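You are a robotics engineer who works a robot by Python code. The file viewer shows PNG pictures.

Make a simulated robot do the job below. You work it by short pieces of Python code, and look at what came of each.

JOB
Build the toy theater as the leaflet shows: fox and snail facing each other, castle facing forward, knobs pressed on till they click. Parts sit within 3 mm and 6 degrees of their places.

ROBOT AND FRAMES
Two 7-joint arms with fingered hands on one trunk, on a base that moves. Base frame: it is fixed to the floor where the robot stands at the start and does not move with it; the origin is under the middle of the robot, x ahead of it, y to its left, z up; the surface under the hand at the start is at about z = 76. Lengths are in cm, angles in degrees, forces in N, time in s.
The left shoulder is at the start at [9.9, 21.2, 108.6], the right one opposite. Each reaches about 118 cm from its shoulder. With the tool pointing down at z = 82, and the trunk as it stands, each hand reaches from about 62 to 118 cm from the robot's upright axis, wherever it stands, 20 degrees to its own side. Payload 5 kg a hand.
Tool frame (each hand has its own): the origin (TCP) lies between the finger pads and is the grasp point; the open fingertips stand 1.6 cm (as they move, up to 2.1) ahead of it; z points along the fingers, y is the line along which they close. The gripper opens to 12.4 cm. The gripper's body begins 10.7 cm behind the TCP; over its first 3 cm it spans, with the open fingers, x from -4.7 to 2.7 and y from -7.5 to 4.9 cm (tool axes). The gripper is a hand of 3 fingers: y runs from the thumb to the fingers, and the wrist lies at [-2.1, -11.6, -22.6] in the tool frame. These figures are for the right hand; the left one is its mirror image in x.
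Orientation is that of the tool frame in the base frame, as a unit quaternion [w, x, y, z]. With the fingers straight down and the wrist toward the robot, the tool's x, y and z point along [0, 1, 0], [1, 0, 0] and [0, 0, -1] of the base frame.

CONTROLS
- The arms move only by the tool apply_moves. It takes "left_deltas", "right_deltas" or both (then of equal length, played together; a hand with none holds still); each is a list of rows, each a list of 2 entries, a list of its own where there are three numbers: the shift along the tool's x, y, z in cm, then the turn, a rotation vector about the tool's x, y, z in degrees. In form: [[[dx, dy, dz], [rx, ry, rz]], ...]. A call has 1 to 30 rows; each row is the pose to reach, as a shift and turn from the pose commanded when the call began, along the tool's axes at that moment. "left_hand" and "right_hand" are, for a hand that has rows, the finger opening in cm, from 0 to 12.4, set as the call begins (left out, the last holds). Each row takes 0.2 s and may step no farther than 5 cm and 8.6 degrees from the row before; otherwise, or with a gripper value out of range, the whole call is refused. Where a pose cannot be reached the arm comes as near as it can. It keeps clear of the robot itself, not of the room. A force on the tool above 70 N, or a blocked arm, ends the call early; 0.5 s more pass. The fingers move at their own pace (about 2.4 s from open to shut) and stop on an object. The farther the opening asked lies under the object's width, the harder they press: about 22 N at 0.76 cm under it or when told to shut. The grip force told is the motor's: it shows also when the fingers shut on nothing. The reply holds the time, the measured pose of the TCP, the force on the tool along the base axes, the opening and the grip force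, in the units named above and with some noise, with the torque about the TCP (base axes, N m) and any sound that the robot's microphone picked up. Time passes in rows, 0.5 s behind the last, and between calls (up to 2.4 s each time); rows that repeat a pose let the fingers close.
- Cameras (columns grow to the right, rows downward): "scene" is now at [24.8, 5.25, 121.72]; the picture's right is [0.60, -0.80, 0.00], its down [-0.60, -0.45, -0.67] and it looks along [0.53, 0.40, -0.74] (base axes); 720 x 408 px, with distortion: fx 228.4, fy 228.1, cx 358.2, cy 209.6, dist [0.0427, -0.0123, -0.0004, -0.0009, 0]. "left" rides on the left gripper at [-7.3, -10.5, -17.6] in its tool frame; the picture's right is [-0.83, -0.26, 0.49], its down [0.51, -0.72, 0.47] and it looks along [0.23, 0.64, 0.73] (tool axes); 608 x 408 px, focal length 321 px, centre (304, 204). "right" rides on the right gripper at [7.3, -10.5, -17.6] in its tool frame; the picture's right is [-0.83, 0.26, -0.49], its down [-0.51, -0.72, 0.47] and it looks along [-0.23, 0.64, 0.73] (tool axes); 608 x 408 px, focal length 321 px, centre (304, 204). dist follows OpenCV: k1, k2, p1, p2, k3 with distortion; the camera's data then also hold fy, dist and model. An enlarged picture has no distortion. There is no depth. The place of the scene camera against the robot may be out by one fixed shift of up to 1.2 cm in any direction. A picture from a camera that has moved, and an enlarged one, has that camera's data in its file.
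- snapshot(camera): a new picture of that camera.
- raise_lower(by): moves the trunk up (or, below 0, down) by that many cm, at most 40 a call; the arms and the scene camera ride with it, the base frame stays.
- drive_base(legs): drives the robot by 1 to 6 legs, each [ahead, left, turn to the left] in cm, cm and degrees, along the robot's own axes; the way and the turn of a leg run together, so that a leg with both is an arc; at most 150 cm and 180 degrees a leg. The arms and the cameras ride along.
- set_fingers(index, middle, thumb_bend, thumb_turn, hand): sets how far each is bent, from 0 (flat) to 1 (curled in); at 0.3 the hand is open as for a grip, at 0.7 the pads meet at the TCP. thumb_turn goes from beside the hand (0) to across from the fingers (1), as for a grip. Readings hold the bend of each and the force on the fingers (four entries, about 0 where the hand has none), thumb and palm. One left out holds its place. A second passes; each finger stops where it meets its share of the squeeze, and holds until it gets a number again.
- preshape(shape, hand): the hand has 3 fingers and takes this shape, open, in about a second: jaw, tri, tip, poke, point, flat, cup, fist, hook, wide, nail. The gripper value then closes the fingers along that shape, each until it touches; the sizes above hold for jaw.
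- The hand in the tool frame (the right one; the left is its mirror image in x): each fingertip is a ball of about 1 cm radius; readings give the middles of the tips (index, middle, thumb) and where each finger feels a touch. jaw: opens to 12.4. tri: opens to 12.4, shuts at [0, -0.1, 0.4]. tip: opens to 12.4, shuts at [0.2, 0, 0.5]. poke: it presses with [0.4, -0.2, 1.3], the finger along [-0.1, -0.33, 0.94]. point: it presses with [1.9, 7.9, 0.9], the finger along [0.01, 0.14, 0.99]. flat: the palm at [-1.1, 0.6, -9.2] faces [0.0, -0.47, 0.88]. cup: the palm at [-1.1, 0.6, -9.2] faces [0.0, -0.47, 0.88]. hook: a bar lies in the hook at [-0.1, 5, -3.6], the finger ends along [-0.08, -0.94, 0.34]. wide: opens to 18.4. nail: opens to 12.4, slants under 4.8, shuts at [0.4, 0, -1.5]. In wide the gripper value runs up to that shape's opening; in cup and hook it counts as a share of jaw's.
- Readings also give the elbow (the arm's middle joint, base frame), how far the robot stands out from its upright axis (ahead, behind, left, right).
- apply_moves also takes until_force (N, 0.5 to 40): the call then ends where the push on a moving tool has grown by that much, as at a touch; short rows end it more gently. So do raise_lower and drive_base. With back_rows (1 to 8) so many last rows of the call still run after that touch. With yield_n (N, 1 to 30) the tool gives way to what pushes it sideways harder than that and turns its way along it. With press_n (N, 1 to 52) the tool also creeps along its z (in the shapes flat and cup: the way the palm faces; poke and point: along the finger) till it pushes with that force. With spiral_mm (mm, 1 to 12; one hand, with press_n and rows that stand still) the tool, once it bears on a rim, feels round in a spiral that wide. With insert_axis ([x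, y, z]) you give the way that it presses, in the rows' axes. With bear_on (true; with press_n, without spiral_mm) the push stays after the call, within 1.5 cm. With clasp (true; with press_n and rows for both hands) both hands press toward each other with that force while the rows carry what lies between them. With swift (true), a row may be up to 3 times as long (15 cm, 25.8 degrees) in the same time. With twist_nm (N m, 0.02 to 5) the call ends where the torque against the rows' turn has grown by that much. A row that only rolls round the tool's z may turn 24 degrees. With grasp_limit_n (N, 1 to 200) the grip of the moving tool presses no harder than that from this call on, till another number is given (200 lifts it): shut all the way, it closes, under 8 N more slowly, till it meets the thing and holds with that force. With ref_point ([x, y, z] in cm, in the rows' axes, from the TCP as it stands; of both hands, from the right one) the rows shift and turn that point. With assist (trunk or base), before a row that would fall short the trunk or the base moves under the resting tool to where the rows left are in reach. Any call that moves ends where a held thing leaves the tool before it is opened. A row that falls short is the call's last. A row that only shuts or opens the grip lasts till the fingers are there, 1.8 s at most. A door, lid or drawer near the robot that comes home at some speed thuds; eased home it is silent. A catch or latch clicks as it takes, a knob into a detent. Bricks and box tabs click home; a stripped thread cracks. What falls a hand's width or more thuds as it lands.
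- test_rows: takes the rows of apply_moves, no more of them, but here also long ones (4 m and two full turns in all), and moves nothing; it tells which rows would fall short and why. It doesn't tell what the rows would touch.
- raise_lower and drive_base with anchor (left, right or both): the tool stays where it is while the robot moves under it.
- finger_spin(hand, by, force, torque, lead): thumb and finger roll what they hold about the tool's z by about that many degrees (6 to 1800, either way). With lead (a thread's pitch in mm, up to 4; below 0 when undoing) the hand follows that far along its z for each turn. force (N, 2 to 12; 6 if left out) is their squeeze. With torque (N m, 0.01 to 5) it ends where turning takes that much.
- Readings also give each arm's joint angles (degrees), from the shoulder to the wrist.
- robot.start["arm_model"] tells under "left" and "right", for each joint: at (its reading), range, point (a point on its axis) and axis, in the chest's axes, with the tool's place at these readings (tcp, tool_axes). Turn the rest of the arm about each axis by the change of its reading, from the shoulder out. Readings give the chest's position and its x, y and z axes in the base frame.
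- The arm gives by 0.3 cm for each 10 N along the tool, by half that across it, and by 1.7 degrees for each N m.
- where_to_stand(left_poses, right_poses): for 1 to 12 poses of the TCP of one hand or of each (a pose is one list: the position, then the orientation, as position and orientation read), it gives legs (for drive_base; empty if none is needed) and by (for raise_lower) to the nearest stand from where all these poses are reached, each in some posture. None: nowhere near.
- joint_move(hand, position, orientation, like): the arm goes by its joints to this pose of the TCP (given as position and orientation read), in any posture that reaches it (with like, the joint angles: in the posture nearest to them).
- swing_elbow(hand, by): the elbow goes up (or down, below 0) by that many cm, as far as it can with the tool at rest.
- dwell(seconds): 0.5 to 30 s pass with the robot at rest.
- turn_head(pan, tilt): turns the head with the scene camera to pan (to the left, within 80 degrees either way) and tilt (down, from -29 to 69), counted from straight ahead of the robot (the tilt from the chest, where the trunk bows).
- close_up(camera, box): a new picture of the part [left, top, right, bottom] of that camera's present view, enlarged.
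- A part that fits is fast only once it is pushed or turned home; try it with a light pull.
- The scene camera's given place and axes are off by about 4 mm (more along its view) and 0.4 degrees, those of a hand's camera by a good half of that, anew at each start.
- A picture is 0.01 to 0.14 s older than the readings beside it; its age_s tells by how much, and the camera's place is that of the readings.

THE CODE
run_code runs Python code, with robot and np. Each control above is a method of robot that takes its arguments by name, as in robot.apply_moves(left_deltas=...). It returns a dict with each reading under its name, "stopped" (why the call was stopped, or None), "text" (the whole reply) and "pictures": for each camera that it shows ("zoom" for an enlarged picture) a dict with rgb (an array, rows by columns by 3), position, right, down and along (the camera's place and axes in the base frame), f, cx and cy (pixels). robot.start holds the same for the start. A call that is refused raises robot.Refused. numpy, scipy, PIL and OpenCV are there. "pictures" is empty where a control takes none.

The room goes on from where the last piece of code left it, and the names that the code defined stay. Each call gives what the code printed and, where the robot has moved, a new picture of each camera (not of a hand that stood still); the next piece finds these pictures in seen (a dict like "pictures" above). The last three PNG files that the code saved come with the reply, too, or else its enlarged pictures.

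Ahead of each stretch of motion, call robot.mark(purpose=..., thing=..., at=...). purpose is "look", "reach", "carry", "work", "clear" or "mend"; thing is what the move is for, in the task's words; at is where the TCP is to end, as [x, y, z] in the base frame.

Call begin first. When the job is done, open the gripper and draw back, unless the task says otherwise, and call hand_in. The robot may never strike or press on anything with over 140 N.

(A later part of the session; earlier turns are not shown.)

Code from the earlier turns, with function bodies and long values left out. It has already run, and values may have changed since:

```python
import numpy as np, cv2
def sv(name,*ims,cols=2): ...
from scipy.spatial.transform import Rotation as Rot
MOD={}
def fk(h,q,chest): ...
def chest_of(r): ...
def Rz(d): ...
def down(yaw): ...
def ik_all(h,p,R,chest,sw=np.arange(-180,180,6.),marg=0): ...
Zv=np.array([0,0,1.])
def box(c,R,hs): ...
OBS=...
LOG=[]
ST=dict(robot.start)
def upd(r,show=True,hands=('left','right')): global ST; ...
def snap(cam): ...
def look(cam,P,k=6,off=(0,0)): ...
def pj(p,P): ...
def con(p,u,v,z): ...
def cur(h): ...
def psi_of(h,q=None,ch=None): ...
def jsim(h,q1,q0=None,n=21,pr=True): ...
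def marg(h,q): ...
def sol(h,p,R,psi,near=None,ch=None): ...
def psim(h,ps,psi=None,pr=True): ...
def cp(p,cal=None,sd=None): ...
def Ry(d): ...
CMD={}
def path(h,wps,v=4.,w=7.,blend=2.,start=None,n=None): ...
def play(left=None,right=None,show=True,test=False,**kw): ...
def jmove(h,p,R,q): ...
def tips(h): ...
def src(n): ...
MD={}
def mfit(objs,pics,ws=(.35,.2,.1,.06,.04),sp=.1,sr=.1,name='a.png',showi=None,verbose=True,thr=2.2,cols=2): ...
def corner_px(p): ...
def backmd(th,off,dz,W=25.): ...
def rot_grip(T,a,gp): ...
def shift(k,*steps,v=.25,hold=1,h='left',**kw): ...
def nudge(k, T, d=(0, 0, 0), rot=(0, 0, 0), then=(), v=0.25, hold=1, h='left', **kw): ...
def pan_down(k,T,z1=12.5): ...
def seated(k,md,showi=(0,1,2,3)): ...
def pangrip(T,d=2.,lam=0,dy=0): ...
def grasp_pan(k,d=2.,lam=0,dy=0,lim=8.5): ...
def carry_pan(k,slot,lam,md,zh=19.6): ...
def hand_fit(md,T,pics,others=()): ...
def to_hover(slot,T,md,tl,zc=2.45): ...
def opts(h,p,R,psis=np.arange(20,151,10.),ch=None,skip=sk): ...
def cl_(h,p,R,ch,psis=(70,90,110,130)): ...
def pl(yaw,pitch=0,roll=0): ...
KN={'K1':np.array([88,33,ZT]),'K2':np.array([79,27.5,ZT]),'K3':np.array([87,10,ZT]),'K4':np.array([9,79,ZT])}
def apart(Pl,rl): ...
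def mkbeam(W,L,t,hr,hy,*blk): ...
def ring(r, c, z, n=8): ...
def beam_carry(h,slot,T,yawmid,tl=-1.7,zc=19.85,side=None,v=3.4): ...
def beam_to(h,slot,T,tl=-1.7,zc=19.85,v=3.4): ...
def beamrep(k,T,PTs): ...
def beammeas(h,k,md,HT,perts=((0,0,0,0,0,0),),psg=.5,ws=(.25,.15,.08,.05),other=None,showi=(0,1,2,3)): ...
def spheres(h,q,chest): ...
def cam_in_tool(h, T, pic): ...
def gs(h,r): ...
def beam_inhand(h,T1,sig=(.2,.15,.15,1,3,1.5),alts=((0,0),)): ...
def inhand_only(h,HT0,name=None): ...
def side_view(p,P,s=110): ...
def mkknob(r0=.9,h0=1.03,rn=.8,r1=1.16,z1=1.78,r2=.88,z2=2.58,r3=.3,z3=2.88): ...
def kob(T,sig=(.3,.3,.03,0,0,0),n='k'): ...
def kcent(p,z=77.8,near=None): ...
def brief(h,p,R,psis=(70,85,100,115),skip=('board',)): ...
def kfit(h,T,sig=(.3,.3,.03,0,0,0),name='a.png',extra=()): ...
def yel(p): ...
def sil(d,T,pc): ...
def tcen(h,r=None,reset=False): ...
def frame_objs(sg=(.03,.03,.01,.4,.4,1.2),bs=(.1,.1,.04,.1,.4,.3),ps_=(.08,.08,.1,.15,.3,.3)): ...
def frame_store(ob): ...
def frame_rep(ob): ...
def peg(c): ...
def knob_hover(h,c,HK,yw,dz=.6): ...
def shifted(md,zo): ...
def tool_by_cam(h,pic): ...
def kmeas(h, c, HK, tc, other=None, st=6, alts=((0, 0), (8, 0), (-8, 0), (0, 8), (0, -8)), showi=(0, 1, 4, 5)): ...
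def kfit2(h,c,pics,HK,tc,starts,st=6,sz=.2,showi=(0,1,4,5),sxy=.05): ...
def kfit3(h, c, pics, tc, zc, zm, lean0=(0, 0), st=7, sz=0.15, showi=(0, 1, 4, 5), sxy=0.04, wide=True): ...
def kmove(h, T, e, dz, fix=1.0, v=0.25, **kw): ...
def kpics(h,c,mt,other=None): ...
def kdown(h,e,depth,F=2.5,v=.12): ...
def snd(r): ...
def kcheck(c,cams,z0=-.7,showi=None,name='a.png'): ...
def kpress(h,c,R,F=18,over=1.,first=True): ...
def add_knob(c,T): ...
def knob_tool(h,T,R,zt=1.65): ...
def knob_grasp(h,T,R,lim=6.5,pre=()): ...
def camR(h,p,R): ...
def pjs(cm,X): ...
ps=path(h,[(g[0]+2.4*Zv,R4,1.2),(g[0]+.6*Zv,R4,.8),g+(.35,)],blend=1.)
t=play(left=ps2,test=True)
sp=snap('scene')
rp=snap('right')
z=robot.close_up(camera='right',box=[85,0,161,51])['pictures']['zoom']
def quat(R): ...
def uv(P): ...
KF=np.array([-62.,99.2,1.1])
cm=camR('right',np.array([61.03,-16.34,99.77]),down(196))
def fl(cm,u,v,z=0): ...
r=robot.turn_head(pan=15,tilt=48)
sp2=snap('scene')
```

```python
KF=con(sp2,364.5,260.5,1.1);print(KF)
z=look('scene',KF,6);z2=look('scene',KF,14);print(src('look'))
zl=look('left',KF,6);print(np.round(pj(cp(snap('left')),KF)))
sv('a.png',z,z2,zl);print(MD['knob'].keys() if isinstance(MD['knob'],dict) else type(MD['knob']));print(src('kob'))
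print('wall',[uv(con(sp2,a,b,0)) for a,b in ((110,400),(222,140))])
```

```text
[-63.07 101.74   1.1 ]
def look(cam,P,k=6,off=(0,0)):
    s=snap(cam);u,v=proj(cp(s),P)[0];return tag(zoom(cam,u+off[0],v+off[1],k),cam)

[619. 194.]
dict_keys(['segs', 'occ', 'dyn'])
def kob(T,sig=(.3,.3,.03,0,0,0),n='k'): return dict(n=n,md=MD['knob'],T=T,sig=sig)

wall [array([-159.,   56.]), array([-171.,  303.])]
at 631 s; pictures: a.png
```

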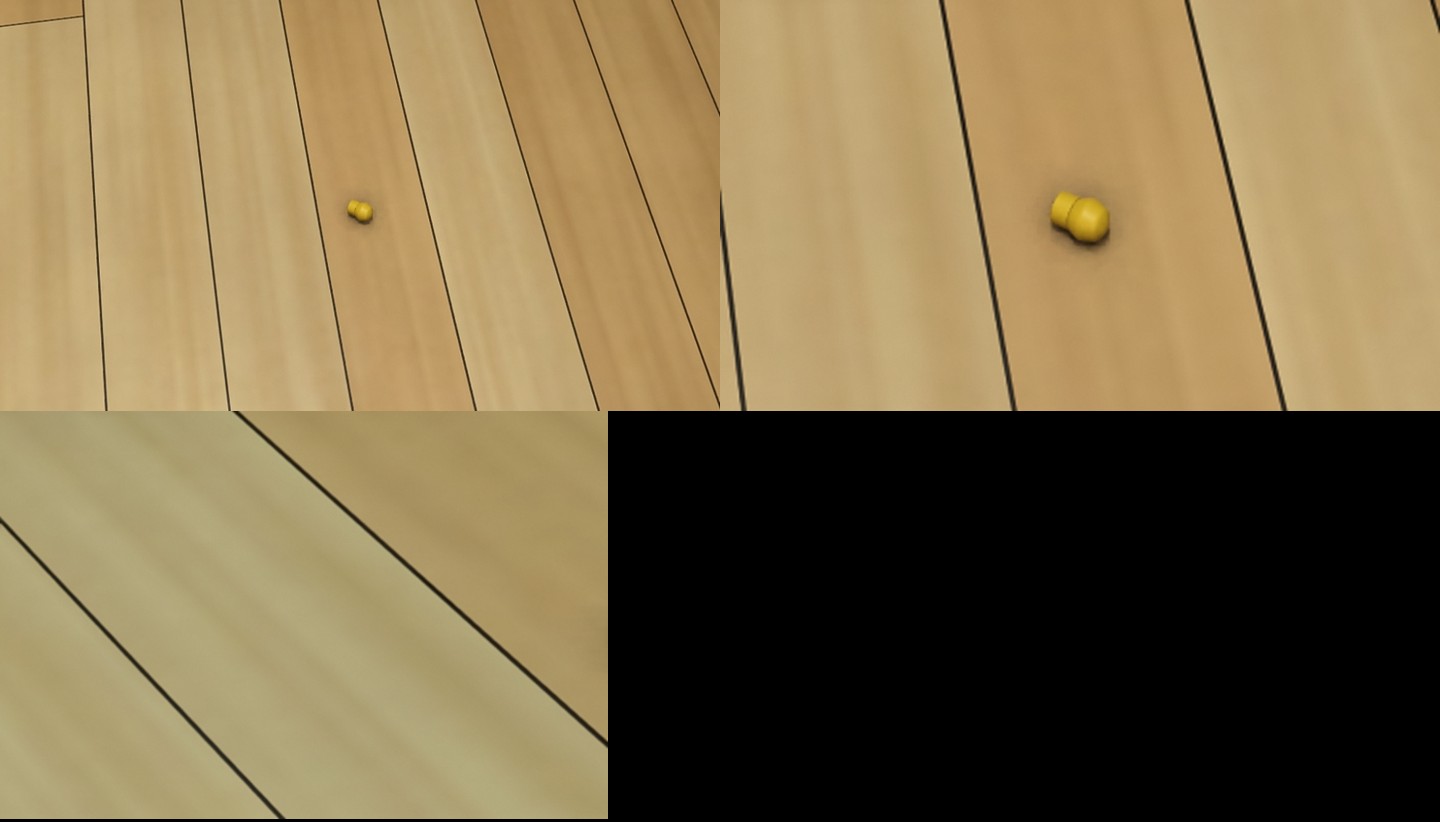

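```python
a=con(z2,337,207,.9);b=con(z2,388,225,1.2);print(a,b,np.degrees(np.arctan2(*(b-a)[1::-1])),np.linalg.norm(b-a))
seenS=set()
for l in LOG:
    for hh in ('left','right'):
        if hh+'_shape' in l and l[hh+'_shape']!='jaw':
            k=(hh,l[hh+'_shape'],round(l[hh+'_finger_gap'],1))
            if k not in seenS: seenS.add(k);print(l['t'],k,l[hh+'_grasp_force'],l[hh+'_fingertips'],l.get(hh+'_touch'))
print(MD['knob']['dyn'],MD['knob']['occ']);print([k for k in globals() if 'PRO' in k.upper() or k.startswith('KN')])
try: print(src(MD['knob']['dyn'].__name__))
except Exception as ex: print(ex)
```

```text
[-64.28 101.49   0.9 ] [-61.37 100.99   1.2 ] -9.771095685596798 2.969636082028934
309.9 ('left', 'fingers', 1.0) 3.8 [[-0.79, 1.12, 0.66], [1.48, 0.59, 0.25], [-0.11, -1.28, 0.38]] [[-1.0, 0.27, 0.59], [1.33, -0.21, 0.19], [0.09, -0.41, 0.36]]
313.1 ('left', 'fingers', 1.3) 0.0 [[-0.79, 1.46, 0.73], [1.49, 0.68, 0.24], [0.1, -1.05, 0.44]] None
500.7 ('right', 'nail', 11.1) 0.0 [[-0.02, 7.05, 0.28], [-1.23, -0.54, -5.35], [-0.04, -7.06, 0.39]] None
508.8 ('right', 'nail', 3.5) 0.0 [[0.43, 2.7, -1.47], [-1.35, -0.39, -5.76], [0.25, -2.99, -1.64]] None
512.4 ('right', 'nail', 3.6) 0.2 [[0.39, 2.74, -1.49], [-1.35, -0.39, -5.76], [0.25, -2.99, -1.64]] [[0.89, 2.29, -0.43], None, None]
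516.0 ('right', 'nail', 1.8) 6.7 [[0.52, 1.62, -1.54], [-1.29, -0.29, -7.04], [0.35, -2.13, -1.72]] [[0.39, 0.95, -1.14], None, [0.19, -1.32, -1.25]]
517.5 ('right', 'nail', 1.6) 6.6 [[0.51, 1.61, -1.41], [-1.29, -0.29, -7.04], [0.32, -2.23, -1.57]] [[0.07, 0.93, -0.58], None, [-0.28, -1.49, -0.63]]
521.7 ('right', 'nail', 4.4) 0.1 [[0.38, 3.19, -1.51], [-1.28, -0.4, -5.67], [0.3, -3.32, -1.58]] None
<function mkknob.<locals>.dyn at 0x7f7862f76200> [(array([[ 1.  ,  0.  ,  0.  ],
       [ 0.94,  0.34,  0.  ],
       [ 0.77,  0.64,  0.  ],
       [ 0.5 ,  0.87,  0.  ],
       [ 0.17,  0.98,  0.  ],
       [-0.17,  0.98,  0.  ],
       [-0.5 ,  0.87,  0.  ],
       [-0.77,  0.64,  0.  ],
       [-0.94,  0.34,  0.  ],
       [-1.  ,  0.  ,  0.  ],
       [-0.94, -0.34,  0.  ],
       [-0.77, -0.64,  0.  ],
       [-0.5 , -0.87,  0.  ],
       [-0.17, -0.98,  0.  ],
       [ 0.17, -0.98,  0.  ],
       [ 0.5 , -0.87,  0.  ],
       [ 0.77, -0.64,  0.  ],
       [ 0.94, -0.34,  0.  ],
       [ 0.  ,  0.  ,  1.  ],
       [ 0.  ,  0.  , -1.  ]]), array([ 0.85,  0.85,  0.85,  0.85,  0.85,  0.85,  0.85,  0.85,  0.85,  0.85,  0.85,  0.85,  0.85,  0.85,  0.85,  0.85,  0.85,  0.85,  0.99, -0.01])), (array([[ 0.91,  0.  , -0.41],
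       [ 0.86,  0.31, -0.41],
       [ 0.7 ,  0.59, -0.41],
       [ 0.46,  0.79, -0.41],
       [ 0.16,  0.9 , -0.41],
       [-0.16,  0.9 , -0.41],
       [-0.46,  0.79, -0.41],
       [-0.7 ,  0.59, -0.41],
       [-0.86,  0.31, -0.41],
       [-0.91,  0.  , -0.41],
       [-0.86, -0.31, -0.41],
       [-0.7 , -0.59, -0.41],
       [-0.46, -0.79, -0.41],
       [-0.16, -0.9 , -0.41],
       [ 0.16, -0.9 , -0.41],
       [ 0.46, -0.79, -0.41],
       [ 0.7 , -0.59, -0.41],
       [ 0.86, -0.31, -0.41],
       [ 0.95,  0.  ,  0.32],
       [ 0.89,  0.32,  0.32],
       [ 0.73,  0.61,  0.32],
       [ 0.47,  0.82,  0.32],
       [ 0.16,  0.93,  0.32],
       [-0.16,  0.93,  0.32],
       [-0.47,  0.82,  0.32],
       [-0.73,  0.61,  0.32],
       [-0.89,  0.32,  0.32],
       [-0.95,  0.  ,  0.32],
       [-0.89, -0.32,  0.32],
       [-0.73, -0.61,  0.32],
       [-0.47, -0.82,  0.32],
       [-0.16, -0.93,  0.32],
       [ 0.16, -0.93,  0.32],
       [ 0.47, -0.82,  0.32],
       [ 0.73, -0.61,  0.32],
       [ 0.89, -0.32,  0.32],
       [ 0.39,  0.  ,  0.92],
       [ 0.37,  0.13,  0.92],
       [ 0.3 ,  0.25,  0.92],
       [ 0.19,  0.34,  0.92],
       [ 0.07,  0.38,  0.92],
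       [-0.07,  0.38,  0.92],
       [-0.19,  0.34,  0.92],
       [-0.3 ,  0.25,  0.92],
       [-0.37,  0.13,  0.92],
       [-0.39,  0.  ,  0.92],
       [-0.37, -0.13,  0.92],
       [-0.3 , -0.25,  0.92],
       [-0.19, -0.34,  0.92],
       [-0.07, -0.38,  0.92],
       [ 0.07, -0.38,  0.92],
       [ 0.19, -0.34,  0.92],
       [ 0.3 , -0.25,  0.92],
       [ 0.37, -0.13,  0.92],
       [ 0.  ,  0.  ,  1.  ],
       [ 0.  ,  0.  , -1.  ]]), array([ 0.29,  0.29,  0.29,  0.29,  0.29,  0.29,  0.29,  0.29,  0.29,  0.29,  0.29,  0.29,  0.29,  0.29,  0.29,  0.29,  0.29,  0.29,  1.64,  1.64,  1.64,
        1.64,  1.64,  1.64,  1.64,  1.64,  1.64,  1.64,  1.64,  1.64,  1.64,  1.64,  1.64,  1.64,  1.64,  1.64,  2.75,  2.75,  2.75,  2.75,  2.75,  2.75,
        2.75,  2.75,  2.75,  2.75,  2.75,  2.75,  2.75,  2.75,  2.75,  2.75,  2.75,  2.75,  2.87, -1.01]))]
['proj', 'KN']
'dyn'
at 631 s; pictures: none, as the robot has not moved
```

```python
print(KN);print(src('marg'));print(MOD['right']['rng'])
KFc=(a+b)/2;AZ=-10.
def tiltR(yaw,t):
    # t>0: fingers point toward the tool's horizontal +x side (left for yaw 0)
    return down(yaw)@Ry(t)
R1=tiltR(80,48);print(R1[:,2],R1[:,0]);R2=tiltR(80,-33)
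poses=[(np.r_[KFc[:2],1.4],R1),(np.r_[KFc[:2],1.4],R2),(np.r_[KFc[:2],1.8],down(80)),(np.r_[KFc[:2],10],R1)]
print(robot.where_to_stand(right_poses=[list(p)+quat(R) for p,R in poses])['text'])
def chest_est(x,y,hd,z=86,bow=50,fw=15):
    Rh=Rz(hd);return np.array([x,y,z])+Rh@[fw,0,0],Rh@Ry(bow)
print(chest_est(0,0,0,109.76,36.2,8.28))
for ah in (50,58,66,74):
  for lf in (-30,-15,0,15):
    ch=chest_est(KFc[0]+lf,KFc[1]-ah,90);o=[]
    for p,R in poses[:3]:
        s=ik_all('right',p,R,ch,sw=np.arange(0,130,10.),marg=0);o.append((round(max([marg('right',q) for _,q in s]+[-1])),[int(x) for x in sorted({ps for ps,q in s if marg('right',q)>8})[::max(1,len({ps for ps,q in s if marg('right',q)>8})-1)]]))
    print(ah,lf,o)
```

```text
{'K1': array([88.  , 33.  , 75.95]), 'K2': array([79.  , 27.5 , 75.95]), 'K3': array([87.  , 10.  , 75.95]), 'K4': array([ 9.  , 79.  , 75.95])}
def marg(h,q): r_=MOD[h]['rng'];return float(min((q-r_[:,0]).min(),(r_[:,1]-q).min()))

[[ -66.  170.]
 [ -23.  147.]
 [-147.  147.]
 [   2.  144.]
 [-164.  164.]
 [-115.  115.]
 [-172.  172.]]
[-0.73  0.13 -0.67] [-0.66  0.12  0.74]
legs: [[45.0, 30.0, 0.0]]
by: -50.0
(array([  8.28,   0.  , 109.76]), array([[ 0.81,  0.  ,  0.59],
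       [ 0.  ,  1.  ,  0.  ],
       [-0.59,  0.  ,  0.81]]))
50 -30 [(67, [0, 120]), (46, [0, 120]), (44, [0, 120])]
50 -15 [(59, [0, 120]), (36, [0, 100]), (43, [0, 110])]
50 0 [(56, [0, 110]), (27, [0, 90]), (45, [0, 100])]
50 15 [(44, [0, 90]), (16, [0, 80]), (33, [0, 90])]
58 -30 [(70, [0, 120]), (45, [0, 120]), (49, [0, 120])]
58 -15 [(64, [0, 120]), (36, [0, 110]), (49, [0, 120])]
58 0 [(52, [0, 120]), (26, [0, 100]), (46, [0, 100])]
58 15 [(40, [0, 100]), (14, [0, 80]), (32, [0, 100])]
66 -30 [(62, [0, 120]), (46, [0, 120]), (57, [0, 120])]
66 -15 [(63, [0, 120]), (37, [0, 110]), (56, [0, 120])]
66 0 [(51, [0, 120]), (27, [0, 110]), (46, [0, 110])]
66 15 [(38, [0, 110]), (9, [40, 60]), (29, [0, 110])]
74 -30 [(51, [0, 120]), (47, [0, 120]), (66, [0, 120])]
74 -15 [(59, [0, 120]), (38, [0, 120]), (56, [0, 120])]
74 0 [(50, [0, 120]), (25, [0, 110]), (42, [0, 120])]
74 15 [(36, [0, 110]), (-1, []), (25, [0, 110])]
at 631 s; pictures: scene
```

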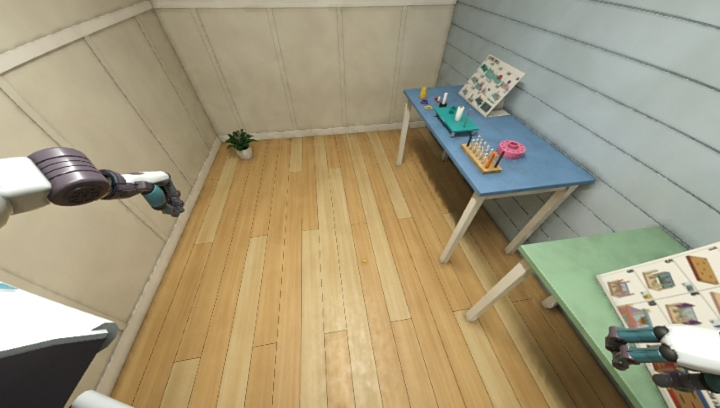

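```python
x,y,hd=ST['robot x, y, heading'];d=Rz(hd).T@(np.r_[KFc[:2],0]-[x,y,0]);leg=[float(d[0]-57),float(d[1]+17),0.];print(leg)
r=robot.drive_base(legs=[leg]);upd(r);CMD.clear();print(r['robot x, y, heading'],r.get('heard'))
r=robot.raise_lower(by=-40);upd(r);print(r['chest position'],r['chest axes'],r['trunk travel left (down, up)'],r['stands out'])
```

```text
[39.31663524743571, 36.252498790469176, 0.0]
t 635.3 stopped None {}
  left p [-144.67, 85.5, 102.08] F [-0.2, 0.1, 0.0] T [-0.01, 0.0, 0.0] gap 0.0 gf 6.5 el [-146.84, 33.37, 141.73] q [77.4, 108.2, -94.4, 119.8, 50.1, -42.2, 58.3]
  right p [-33.58, 75.16, 102.79] F [0.6, 0.1, 0.5] T [0.01, -0.05, 0.01] gap 3.79 gf 0.0 el [-11.66, 32.68, 138.68] q [88.5, 107.9, -102.2, 125.9, 116.6, -54.5, -69.8]
[-79.36, 43.93, 89.9] None
t 640.6 stopped None {}
  left p [-144.53, 85.41, 62.26] F [0.1, -0.3, 0.1] T [0.04, -0.03, -0.01] gap 0.0 gf 6.4 el [-142.01, 42.89, 116.3] q [80.0, 124.1, -82.2, 129.1, 29.1, -22.4, 85.4]
  right p [-33.68, 75.06, 62.94] F [-0.4, 0.4, 0.0] T [-0.04, -0.02, 0.0] gap 3.79 gf 0.2 el [-16.31, 38.92, 112.72] q [90.8, 123.6, -86.5, 135.6, 131.9, -41.8, -91.9]
[-79.18, 55.48, 98.45] [[0.0027, 0.7443, -0.6678], [-1.0, 0.0037, 0.0001], [0.0025, 0.6678, 0.7443]] [-16.6, 39.8] [46.6, 30.5, 74.2, 72.8]
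at 641 s; pictures: scene, right, left
```

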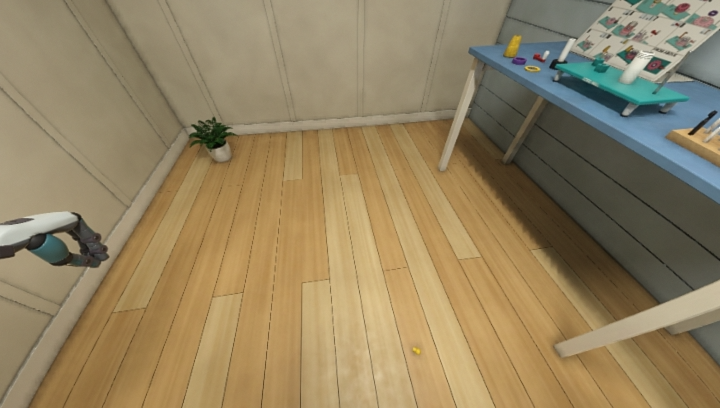

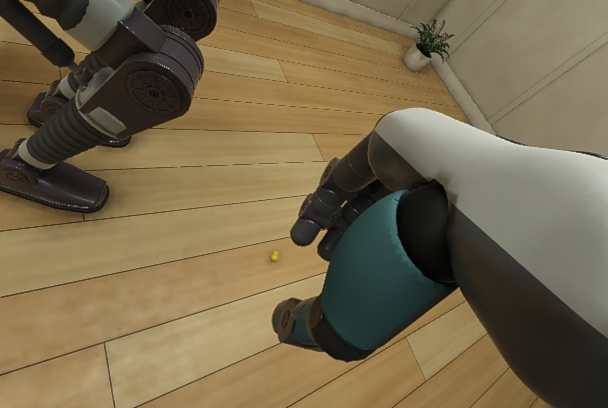

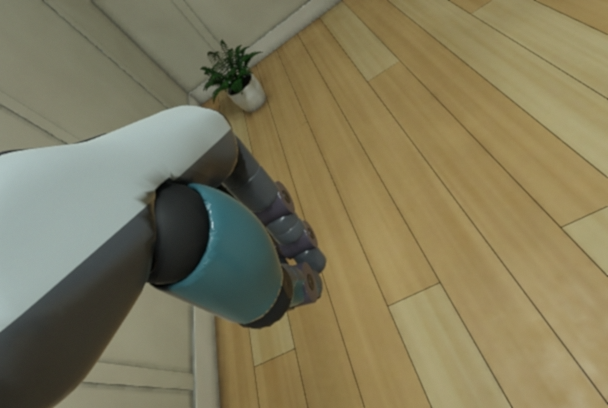

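```python
def lying(c,az,inc=9.):
    # c: middle of the knob (xy); az: direction mouth->head
    u=Rz(az)@np.array([np.cos(np.radians(inc)),0,np.sin(np.radians(inc))]);y=Rz(az)@[0,1.,0];R=np.c_[np.cross(y,u),y,u]
    m=np.r_[c[:2],0]-1.44*np.r_[u[:2],0];m[2]=.874;return m,R
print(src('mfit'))
rp=snap('right');sp3=snap('scene');print(con(rp,275,256.5,1.1),con(sp3,416,351,1.1))
KFc=con(rp,275,256.5,1.1)
pk=[look('right',KFc,6),look('scene',con(sp3,416,351,1.1),6),look('right',KFc,16),look('scene',con(sp3,416,351,1.1),16)];sv('a.png',*pk)
for dz,bow,fw in ((0,41.9,11.5),(-8,46,14),(-15,50,16)):
    ch=chest_est(-79.3,43.9,90,98.45+dz,bow,fw);o=[]
    for p,R in poses[:3]:
        s=ik_all('right',p,R,ch,sw=np.arange(0,130,10.),marg=0);o.append((round(max([marg('right',q) for _,q in s]+[-1])),s and round(s[0][1][3])))
    print(dz,o)
```

```text
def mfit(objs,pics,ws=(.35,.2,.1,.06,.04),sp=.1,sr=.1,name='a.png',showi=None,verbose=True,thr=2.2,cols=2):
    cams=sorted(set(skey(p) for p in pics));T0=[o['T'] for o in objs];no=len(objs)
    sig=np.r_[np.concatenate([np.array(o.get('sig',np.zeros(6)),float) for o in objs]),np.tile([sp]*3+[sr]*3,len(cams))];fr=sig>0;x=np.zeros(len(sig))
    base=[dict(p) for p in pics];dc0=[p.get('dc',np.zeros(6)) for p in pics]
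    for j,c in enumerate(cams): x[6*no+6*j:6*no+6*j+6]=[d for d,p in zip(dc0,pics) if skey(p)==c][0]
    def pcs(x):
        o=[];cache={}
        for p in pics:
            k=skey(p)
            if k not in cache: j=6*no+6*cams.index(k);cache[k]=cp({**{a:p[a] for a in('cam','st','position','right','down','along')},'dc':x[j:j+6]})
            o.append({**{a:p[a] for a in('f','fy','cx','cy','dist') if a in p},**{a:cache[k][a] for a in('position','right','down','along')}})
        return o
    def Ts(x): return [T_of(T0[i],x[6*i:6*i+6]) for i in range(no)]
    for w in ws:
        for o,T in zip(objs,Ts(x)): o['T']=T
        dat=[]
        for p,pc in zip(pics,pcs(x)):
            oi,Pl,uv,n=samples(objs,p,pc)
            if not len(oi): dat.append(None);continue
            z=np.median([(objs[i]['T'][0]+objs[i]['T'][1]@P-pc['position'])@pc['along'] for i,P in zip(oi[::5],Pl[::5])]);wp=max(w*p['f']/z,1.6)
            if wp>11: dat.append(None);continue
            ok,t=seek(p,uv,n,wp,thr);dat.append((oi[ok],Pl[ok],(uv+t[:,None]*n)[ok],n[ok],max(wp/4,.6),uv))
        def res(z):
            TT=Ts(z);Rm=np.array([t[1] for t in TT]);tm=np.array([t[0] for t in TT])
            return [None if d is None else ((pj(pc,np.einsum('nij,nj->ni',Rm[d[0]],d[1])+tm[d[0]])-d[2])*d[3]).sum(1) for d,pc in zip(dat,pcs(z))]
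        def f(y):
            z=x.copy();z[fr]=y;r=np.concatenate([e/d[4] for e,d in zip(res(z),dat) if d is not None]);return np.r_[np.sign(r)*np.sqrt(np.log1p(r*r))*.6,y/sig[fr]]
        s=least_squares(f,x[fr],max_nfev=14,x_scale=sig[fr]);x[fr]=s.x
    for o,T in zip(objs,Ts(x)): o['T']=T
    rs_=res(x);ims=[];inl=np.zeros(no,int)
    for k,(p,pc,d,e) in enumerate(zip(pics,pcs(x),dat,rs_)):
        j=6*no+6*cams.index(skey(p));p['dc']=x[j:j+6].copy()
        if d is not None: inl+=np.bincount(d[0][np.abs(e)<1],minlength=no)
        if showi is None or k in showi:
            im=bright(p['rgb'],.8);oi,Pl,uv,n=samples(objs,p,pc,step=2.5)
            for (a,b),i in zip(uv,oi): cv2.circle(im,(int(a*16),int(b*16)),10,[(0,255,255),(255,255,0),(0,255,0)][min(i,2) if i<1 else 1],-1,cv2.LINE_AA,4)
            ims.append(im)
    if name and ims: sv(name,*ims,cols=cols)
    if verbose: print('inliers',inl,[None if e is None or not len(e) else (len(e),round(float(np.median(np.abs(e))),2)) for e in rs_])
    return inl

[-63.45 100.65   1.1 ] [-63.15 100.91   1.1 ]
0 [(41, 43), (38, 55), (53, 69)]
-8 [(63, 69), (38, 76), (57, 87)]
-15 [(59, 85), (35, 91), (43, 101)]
at 641 s; pictures: a.png
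```

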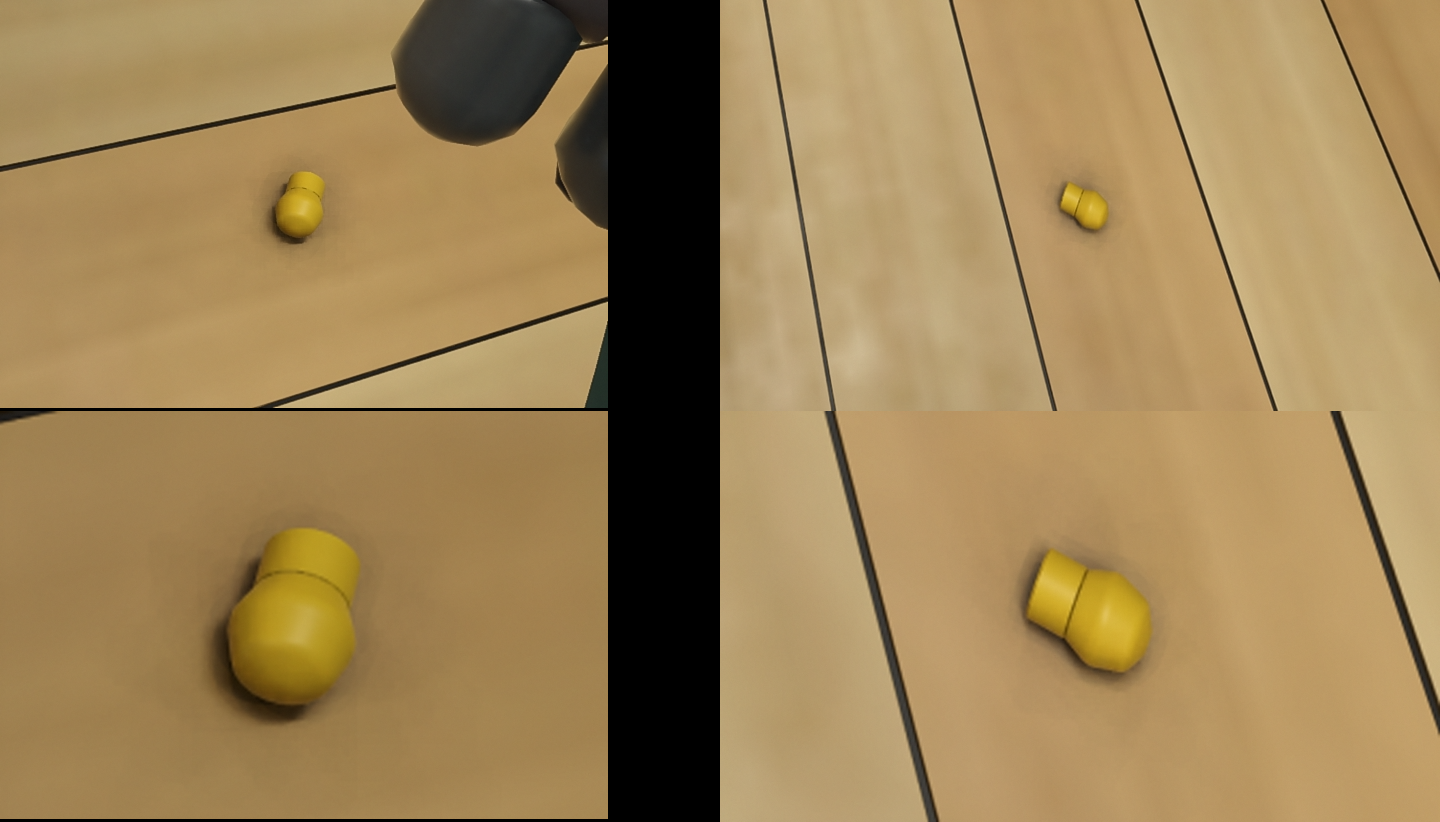

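```python
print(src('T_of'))
def lfit(T,pk,sig=(.3,.3,.03,2,2,8),name='a.png',showi=None,sp=1e-4):
    ob=[kob(T,sig)];mfit(ob,pk,ws=(.4,.25,.12,.06,.04),sp=sp,sr=sp,name=name,showi=showi);T=ob[0]['T'];u=T[1][:,2]
    print('mouth',T[0],'az %.1f inc %.1f'%(np.degrees(np.arctan2(u[1],u[0])),np.degrees(np.arcsin(u[2]))));return T
TL_=lfit(lying(KFc,-10),[pk[0],pk[2]],sig=(.4,.4,.4,8,8,8),name='b.png')
TS_=lfit(lying(con(sp3,416,351,1.1),-10),[pk[1],pk[3]],sig=(.4,.4,.4,8,8,8),name='a.png')
```

```text
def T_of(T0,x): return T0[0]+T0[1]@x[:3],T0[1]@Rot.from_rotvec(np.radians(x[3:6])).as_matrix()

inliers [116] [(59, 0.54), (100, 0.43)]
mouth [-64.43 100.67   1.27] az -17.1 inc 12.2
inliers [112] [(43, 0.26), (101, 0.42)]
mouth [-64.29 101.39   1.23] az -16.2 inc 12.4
at 641 s; pictures: b.png, a.png
```

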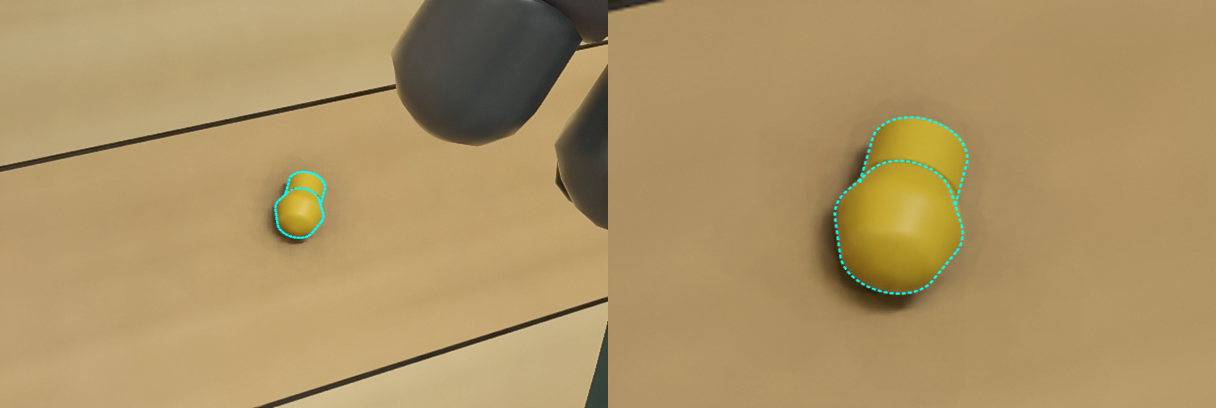

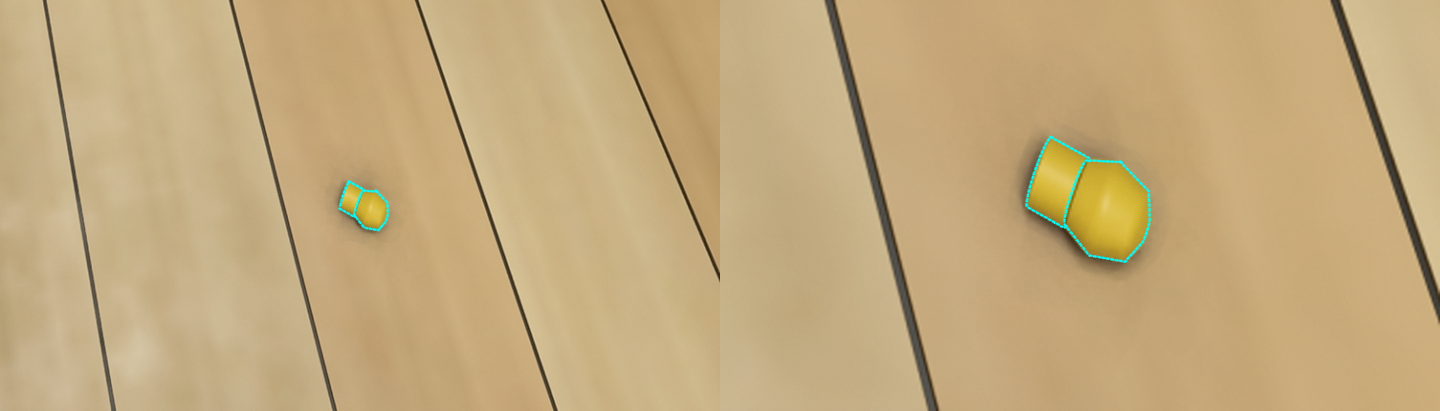

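```python
h='right';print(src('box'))
OBS['blue']=box(np.array([.93*63-.37*170,.37*63+.93*170,60.]),Rz(21.7),[32,66,16])
TK=lying(np.array([-63.3,100.6]),-16.5,12.);YW=73.5;R1=tiltR(YW,45)
def pinch_tool(T,R,s=.85,c=(.25,0,.5)): return T[0]+s*T[1][:,2]-R@np.array(c),R
g=pinch_tool(TK,R1);print(g[0]);hv=g[0]+np.array([0,0,5.5])-2*R1[:,2]
ps=path(h,[(hv+[3,-3,7],R1,4.6),(hv,R1,2.5)],blend=2.5);print(len(ps));psim(h,ps);t=play(right=ps,test=True);print(t);assert 'every row is in reach' in t
robot.mark(purpose='mend',thing='pick up the fallen knob from the floor',at=list(np.round(g[0],1)))
r=robot.preshape(shape='tip',hand='right');upd(r,False);print(r['right_fingertips'],r['right_finger_gap'])
r=play(right=ps,right_hand=3.4);gs(h,r)
pk=[look(h,TK[0],2),look(h,TK[0]+1.4*TK[1][:,2],6)];TK=lfit(TK,pk,sig=(.3,.3,.3,4,4,4));print(cam_in_tool(h,TK,pk[0]))
```

```text
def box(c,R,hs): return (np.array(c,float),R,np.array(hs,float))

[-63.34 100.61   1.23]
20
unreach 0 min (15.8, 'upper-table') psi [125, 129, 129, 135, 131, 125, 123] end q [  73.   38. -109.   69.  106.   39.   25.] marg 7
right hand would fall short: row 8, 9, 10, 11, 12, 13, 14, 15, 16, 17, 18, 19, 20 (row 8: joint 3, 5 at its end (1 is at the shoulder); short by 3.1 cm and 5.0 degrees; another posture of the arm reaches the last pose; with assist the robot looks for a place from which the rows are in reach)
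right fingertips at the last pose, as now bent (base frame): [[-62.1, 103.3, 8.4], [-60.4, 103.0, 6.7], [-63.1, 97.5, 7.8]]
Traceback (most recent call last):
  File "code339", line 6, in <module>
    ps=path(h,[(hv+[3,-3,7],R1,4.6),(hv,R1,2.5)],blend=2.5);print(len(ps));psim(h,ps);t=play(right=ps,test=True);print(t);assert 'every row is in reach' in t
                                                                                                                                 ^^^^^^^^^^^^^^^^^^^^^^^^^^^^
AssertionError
at 641 s; pictures: scene
```

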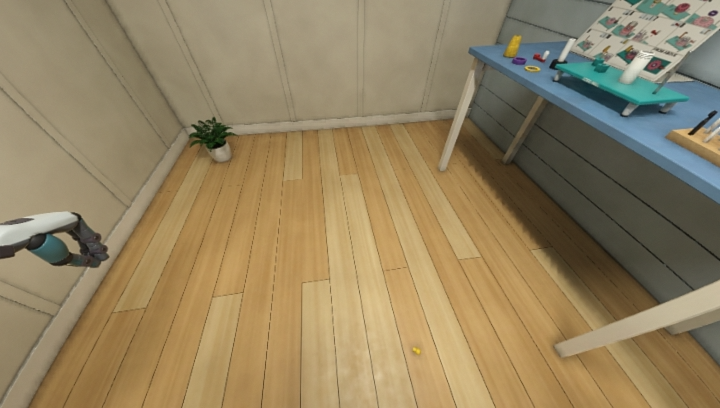

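```python
R2=tiltR(YW,-33);print(np.round(ST['right_joint angles']))
for psi in (30,50,70,90,110):
    q0=sol(h,hv,R1,psi);q1=sol(h,g[0],R1,psi,q0);q2=sol(h,g[0],R2,psi,q1);q3=sol(h,g[0],down(YW),psi,q2)
    print(psi,*[None if q is None else np.round(q).astype(int).tolist() for q in (q0,q2,q3)])
    if q0 is not None: jsim(h,q0)
```

```text
[ 91. 124. -86. 136. 132. -42. -92.]
30 [29, 12, -7, 69, 97, -20, -39] [53, 8, -56, 52, 146, 70, -105] [40, 16, -38, 68, 149, 40, -101]
min (15.1, 'fore-table') [[-33.5, 75.1, 62.9], [-35.0, 90.8, 55.7], [-43.6, 104.5, 47.7], [-52.2, 113.0, 39.0], [-57.0, 113.2, 26.0], [-62.0, 100.2, 8.1]]
50 [32, 23, -24, 69, 131, -10, -58] [61, 11, -75, 52, -19, -75, 84] [49, 23, -58, 68, -25, -45, 94]
min (14.2, 'fore-table') [[-33.5, 75.1, 62.9], [-34.5, 89.0, 55.4], [-41.6, 101.1, 46.5], [-50.0, 108.8, 36.4], [-56.4, 109.6, 23.9], [-62.0, 100.2, 8.1]]
70 [39, 32, -44, 69, 45, 9, 44] [69, 12, -95, 52, -4, -76, 93] [60, 27, -80, 68, -19, -50, 109]
min (13.3, 'fore-table') [[-33.5, 75.1, 62.9], [-29.3, 87.0, 52.8], [-32.3, 98.4, 41.5], [-40.4, 105.7, 29.8], [-50.7, 106.7, 18.5], [-62.0, 100.2, 8.1]]
90 [50, 38, -67, 69, 82, 20, 22] [77, 10, -115, 52, 12, -76, 102] [72, 27, -102, 68, -12, -53, 123]
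min (13.1, 'fore-table') [[-33.5, 75.1, 62.9], [-29.8, 85.4, 52.5], [-31.8, 94.8, 40.5], [-38.8, 101.2, 28.1], [-49.3, 103.2, 16.9], [-62.0, 100.2, 8.1]]
110 [64, 40, -93, 69, 98, 31, 22] [84, 5, -134, 52, 27, -73, 111] [83, 23, -124, 68, -4, -54, 137]
min (13.4, 'fore-table') [[-33.5, 75.1, 62.9], [-30.2, 84.1, 51.5], [-31.6, 91.9, 38.6], [-37.7, 97.6, 25.9], [-48.1, 100.5, 15.1], [-62.0, 100.2, 8.1]]
at 641 s; pictures: none, as the robot has not moved
```

```python
def psim2(h,ps,q,psi,ch=None,wpsi=3):
    ch=ch or chest_of(ST);o=[]
    for p,R in ps:
        s=ik_all(h,p,R,ch,sw=psi+np.arange(-16,17,1.),marg=1)
        if not s: o.append(None);continue
        psi1,q1=min(s,key=lambda x:np.sum((x[1]-q)**2)+wpsi*(x[0]-psi)**2);o.append((psi1,q1,np.abs(q1-q).max()));psi,q=psi1,q1
    return o
seq=path(h,[g,(g[0]+2*Zv,R1,1),(g[0]+2*Zv,R2),(g[0],R2,1),(g[0]+5*Zv,R2),(g[0]+5*Zv,down(YW)),(g[0],down(YW)),(g[0]+30*Zv,down(YW))],start=(hv,R1),w=5)
for psi in (10,20,30,40,50,70,90):
    for _,q0 in ik_all(h,hv,R1,chest_of(ST),sw=np.array([float(psi)])):
        if q0[1]>90: continue
        o=psim2(h,seq,q0,psi);gd=[x for x in o if x]
        print(psi,np.round(q0).astype(int).tolist(),'unreach',len(o)-len(gd),'maxstep %.0f'%max(x[2] for x in gd),'marg %.0f'%min(marg(h,x[1]) for x in gd),'psi',[int(x[0]) for x in gd[::6]],np.round(gd[-1][1]).astype(int).tolist())
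```

```text
10 [29, 1, 10, 69, -99, 32, 140] unreach 0 maxstep 151 marg 2 psi [10, 4, -3, -9, -9, -4, -3] [24, 1, -10, 117, -18, -65, 28]
10 [29, 1, 10, 69, 81, -32, -40] unreach 0 maxstep 16 marg 5 psi [10, 4, -27, -37, -37, -28, -27] [23, -18, 4, 117, -19, -59, 5]
20 [29, 7, 2, 69, -92, 26, 141] unreach 0 maxstep 151 marg 2 psi [19, 15, -3, -9, -9, -4, -3] [24, 1, -10, 117, -18, -65, 28]
20 [29, 7, 2, 69, 88, -26, -39] unreach 0 maxstep 20 marg 10 psi [19, 15, -20, -28, -28, -20, -19] [23, -12, 0, 117, -19, -61, 13]
30 [29, 12, -7, 69, -83, 20, 141] unreach 0 maxstep 151 marg 1 psi [29, 22, -3, -9, -9, -4, -3] [24, 1, -10, 117, -18, -65, 28]
30 [29, 12, -7, 69, 97, -20, -39] unreach 0 maxstep 26 marg 12 psi [29, 22, -17, -25, -25, -17, -16] [23, -9, -2, 117, -19, -62, 16]
40 [30, 18, -15, 69, -71, 15, 136] unreach 0 maxstep 17 marg 27 psi [38, 51, 56, 50, 50, 55, 55] [50, 42, -55, 117, -7, -77, 80]
40 [30, 18, -15, 69, 109, -15, -44] unreach 0 maxstep 17 marg 1 psi [38, 51, 56, 50, 50, 55, 26] [26, 10, -16, 117, 163, 68, -142]
50 [32, 23, -24, 69, -49, 10, 122] unreach 0 maxstep 8 marg 27 psi [48, 48, 47, 41, 41, 46, 46] [43, 37, -45, 117, -9, -76, 72]
50 [32, 23, -24, 69, 131, -10, -58] unreach 0 maxstep 11 marg 1 psi [48, 48, 47, 41, 41, 46, 26] [26, 10, -16, 117, 163, 68, -142]
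70 [39, 32, -44, 69, 45, 9, 44] unreach 0 maxstep 13 marg 23 psi [71, 43, 8, 1, 1, 6, 6] [25, 8, -15, 117, -17, -68, 36]
70 [39, 32, -44, 69, -135, -9, -136] unreach 0 maxstep 176 marg 2 psi [71, 43, -14, -22, -22, -14, -13] [23, -7, -4, 117, -19, -63, 19]
90 [50, 38, -67, 69, 82, 20, 22] unreach 0 maxstep 20 marg 1 psi [90, 87, 80, 53, 51, 56, 26] [26, 10, -16, 117, 163, 68, -142]
90 [50, 38, -67, 69, -98, -20, -158] unreach 0 maxstep 196 marg 1 psi [90, 71, 72, 53, 51, 56, 26] [26, 10, -16, 117, 163, 68, -142]
at 641 s; pictures: none, as the robot has not moved
```

```python
q0=[q for _,q in ik_all(h,hv,R1,chest_of(ST),sw=np.array([51.])) if q[1]<90 and q[4]<0][0];print(np.round(q0));o=jsim(h,q0)
robot.mark(purpose='mend',thing='pick up the fallen knob from the floor',at=list(np.round(g[0],1)))
r=robot.preshape(shape='tip',hand='right');upd(r,False);print(r['right_fingertips'],r['right_finger_gap'])
hv2=hv+[0,0,3.]
r=jmove(h,hv2,R1,q0);print(ST['right_joint angles'],psi_of(h),cur(h)[0]-hv2,ST['chest position'])
pk=[look(h,TK[0],2),look(h,TK[0]+1.4*TK[1][:,2],6)];TK=lfit(TK,pk,sig=(.3,.3,.3,4,4,4));print(cam_in_tool(h,TK,pk[0]))
```

```text
[ 32.  23. -25.  69. -46.   9. 120.]
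min (14.1, 'fore-table') [[-33.5, 75.1, 62.9], [-26.8, 90.1, 52.6], [-30.8, 106.0, 43.1], [-40.4, 115.0, 33.7], [-50.5, 113.5, 22.4], [-62.0, 100.2, 8.1]]
[[0.04, 7.06, 0.38], [-1.29, -0.31, -5.22], [-0.04, -7.06, 0.28]] 11.26
Traceback (most recent call last):
  File "code342", line 5, in <module>
    r=jmove(h,hv2,R1,q0);print(ST['right_joint angles'],psi_of(h),cur(h)[0]-hv2,ST['chest position'])
  File "code67", line 34, in jmove
    def jmove(h,p,R,q): r=_jm(h,p,R,q);CMD.pop(h,None);fuse(h,(np.array(p,float),R));return r
                          ~~~^^^^^^^^^
  File "code26", line 3, in jmove
    r=upd(robot.joint_move(hand=h,position=[float(x) for x in p],orientation=R2q(R),like=[float(x) for x in q]),True,[h])
          ~~~~~~~~~~~~~~~~^^^^^^^^^^^^^^^^^^^^^^^^^^^^^^^^^^^^^^^^^^^^^^^^^^^^^^^^^^^^^^^^^^^^^^^^^^^^^^^^^^^^^
Refused: it found no way there; nothing moved
at 642 s; pictures: scene, right
```

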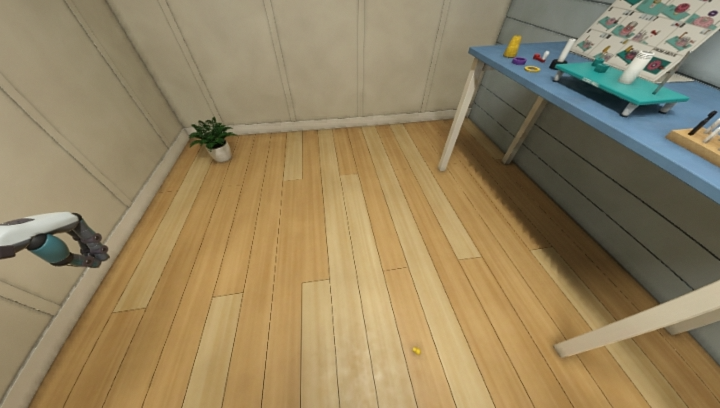

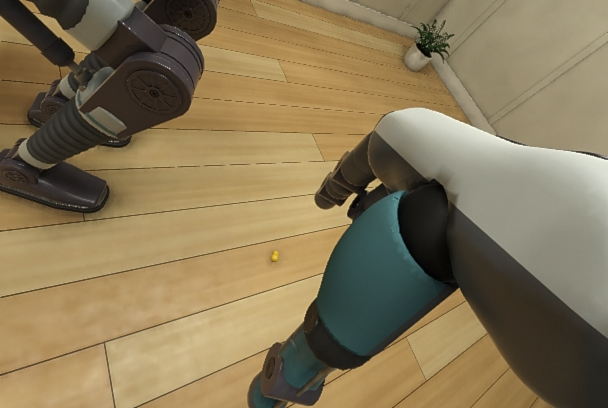

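```python
qs=np.array(ST['right_joint angles']);qm=(qs+q0)/2;pm,Rm=fk(h,qm,chest_of(ST))[:2];pm2=(pm+(cur(h)[0]+hv2)/2)/2
s=ik_all(h,pm2,Rm,chest_of(ST),sw=np.arange(0,140,3.));psm,qm2=min(s,key=lambda x:np.sum((x[1]-qm)**2));print(pm2,psm,np.round(qm),np.round(qm2));jsim(h,qm2);jsim(h,q0,qm2)
r=jmove(h,pm2,Rm,qm2);print(ST['right_joint angles'],psi_of(h))
r=jmove(h,hv2,R1,q0);print(ST['right_joint angles'],psi_of(h),cur(h)[0]-hv2,ST['chest position'])
pk=[look(h,TK[0],2),look(h,TK[0]+1.4*TK[1][:,2],6)];TK=lfit(TK,pk,sig=(.3,.3,.3,4,4,4));print(cam_in_tool(h,TK,pk[0]))
```

```text
[-41.57  99.63  37.7 ] 102.0 [ 62.  73. -56. 102.  43. -16.  14.] [ 26.  73. -28. 118.  14. -22.  35.]
min (18.1, 'upper-table') [[-33.5, 75.1, 62.8], [-30.3, 79.9, 57.3], [-30.8, 86.6, 51.6], [-34.4, 93.0, 46.1], [-38.9, 97.6, 41.4], [-41.6, 99.6, 37.7]]
min (18.9, 'upper-table') [[-41.6, 99.6, 37.7], [-41.7, 103.3, 32.7], [-43.3, 105.1, 27.0], [-47.1, 105.0, 20.7], [-53.2, 103.4, 14.2], [-62.0, 100.2, 8.2]]
t 647.9 stopped None {}
  right p [-41.64, 99.72, 37.72] F [0.6, 0.8, 0.3] T [-0.01, 0.0, -0.01] gap 11.17 gf 0.1 el [-13.02, 55.15, 80.91] q [26.1, 72.2, -27.9, 117.4, 15.5, -22.1, 33.4]
  err [-0.07  0.09  0.02] 0.25118794667844274 psi 101 (19.2, 'upper-table')
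[26.1, 72.2, -27.9, 117.4, 15.5, -22.1, 33.4] 101
t 651.2 stopped None {}
  right p [-61.99, 100.18, 11.15] F [0.7, 0.6, -0.7] T [-0.03, 0.01, 0.05] gap 11.17 gf 0.1 el [-36.95, 52.51, 54.33] q [32.1, 28.3, -30.3, 75.3, -44.0, 4.0, 123.4]
  err [-0.   -0.03  0.01] 0.21245048842503564 psi 58 (43.5, 'fore-blue')
[32.1, 28.3, -30.3, 75.3, -44.0, 4.0, 123.4] 58 [-0.   -0.03  0.01] [-79.24, 55.48, 98.56]
Traceback (most recent call last):
  File "code343", line 5, in <module>
    pk=[look(h,TK[0],2),look(h,TK[0]+1.4*TK[1][:,2],6)];TK=lfit(TK,pk,sig=(.3,.3,.3,4,4,4));print(cam_in_tool(h,TK,pk[0]))
                                                           ~~~~^^^^^^^^^^^^^^^^^^^^^^^^^^^^
  File "code338", line 3, in lfit
    ob=[kob(T,sig)];mfit(ob,pk,ws=(.4,.25,.12,.06,.04),sp=sp,sr=sp,name=name,showi=showi);T=ob[0]['T'];u=T[1][:,2]
                    ~~~~^^^^^^^^^^^^^^^^^^^^^^^^^^^^^^^^^^^^^^^^^^^^^^^^^^^^^^^^^^^^^^^^^
  File "code151", line 98, in mfit
    s=least_squares(f,x[fr],max_nfev=14,x_scale=sig[fr]);x[fr]=s.x
  File "code151", line 97, in f
    z=x.copy();z[fr]=y;r=np.concatenate([e/d[4] for e,d in zip(res(z),dat) if d is not None]);return np.r_[np.sign(r)*np.sqrt(np.log1p(r*r))*.6,y/sig[fr]]
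                         ~~~~~~~~~~~~~~^^^^^^^^^^^^^^^^^^^^^^^^^^^^^^^^^^^^^^^^^^^^^^^^^^^^^^
ValueError: need at least one array to concatenate
at 652 s; pictures: scene, right, 2748_zoom.png, 2750_zoom.png
```

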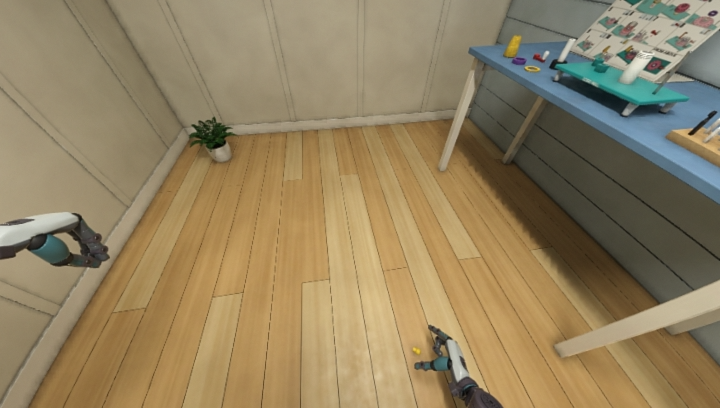

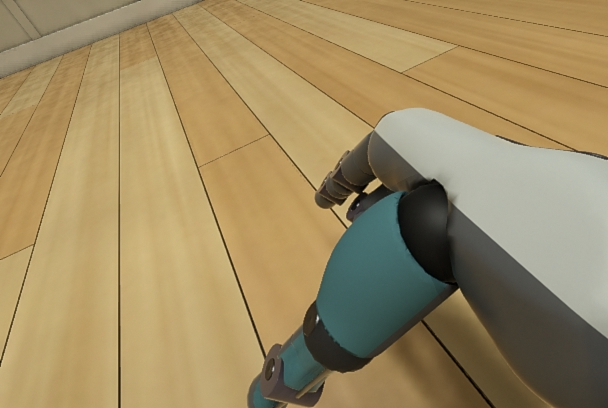

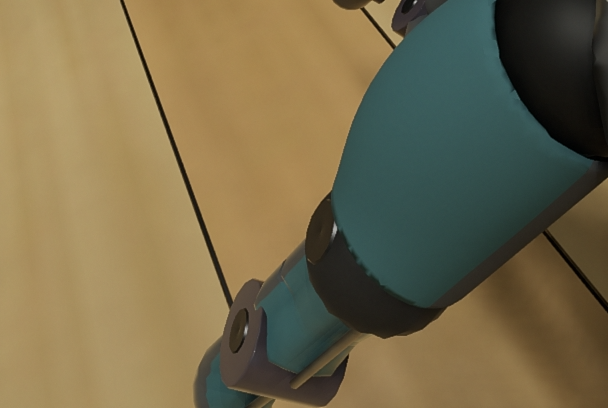

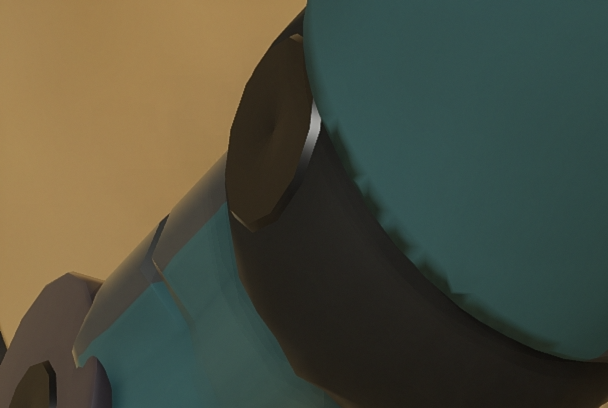

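```python
p1=g[0]-4*R1[:,2]
ps=path(h,[(p1,R1,1.3)],blend=2.);print(len(ps));t=play(right=ps,test=True);print(t);assert 'every row is in reach' in t
r=play(right=ps+[ps[-1]],right_hand=4.);gs(h,r)
pk=[look(h,TK[0],2),look(h,TK[0]+1.4*TK[1][:,2],6)];TK=lfit(TK,pk,sig=(.3,.3,.3,4,4,4));print(cam_in_tool(h,TK,pk[0]))
```

```text
8
every row is in reach
right fingertips at the last pose, as now bent (base frame): [[-58.9, 106.7, 3.9], [-56.0, 98.0, 7.2], [-62.8, 93.0, 3.9]]
t 655.7 None {}
  right p [-60.6, 99.84, 4.13] F [0.1, -1.0, 0.7] gap 4.05 err [0.03 0.03 0.07] 0.2 psi 46 (46.0, 'fore-blue') [ 34  18 -20  58 -44  17 111]
 F [0.1, -1.0, 0.7] gap 4.05 gf 0.1 bend [0.57, 0.93, 0.57, 1.0] touch None
  tips [[0.05, 2.98, 0.49], [-1.34, -0.39, -5.57], [-0.03, -3.09, 0.38]] ff [0.1, 0.0, 0.0]
inliers [120] [(63, 0.29), (87, 0.55)]
mouth [-64.17 100.58   1.05] az -18.6 inc 14.4
(array([ 0.4 , -0.3 ,  4.75]), array([[-0.86, -0.01, -0.51],
       [ 0.01,  1.  , -0.04],
       [ 0.51, -0.04, -0.86]]))
at 656 s; pictures: scene, right, a.png
```

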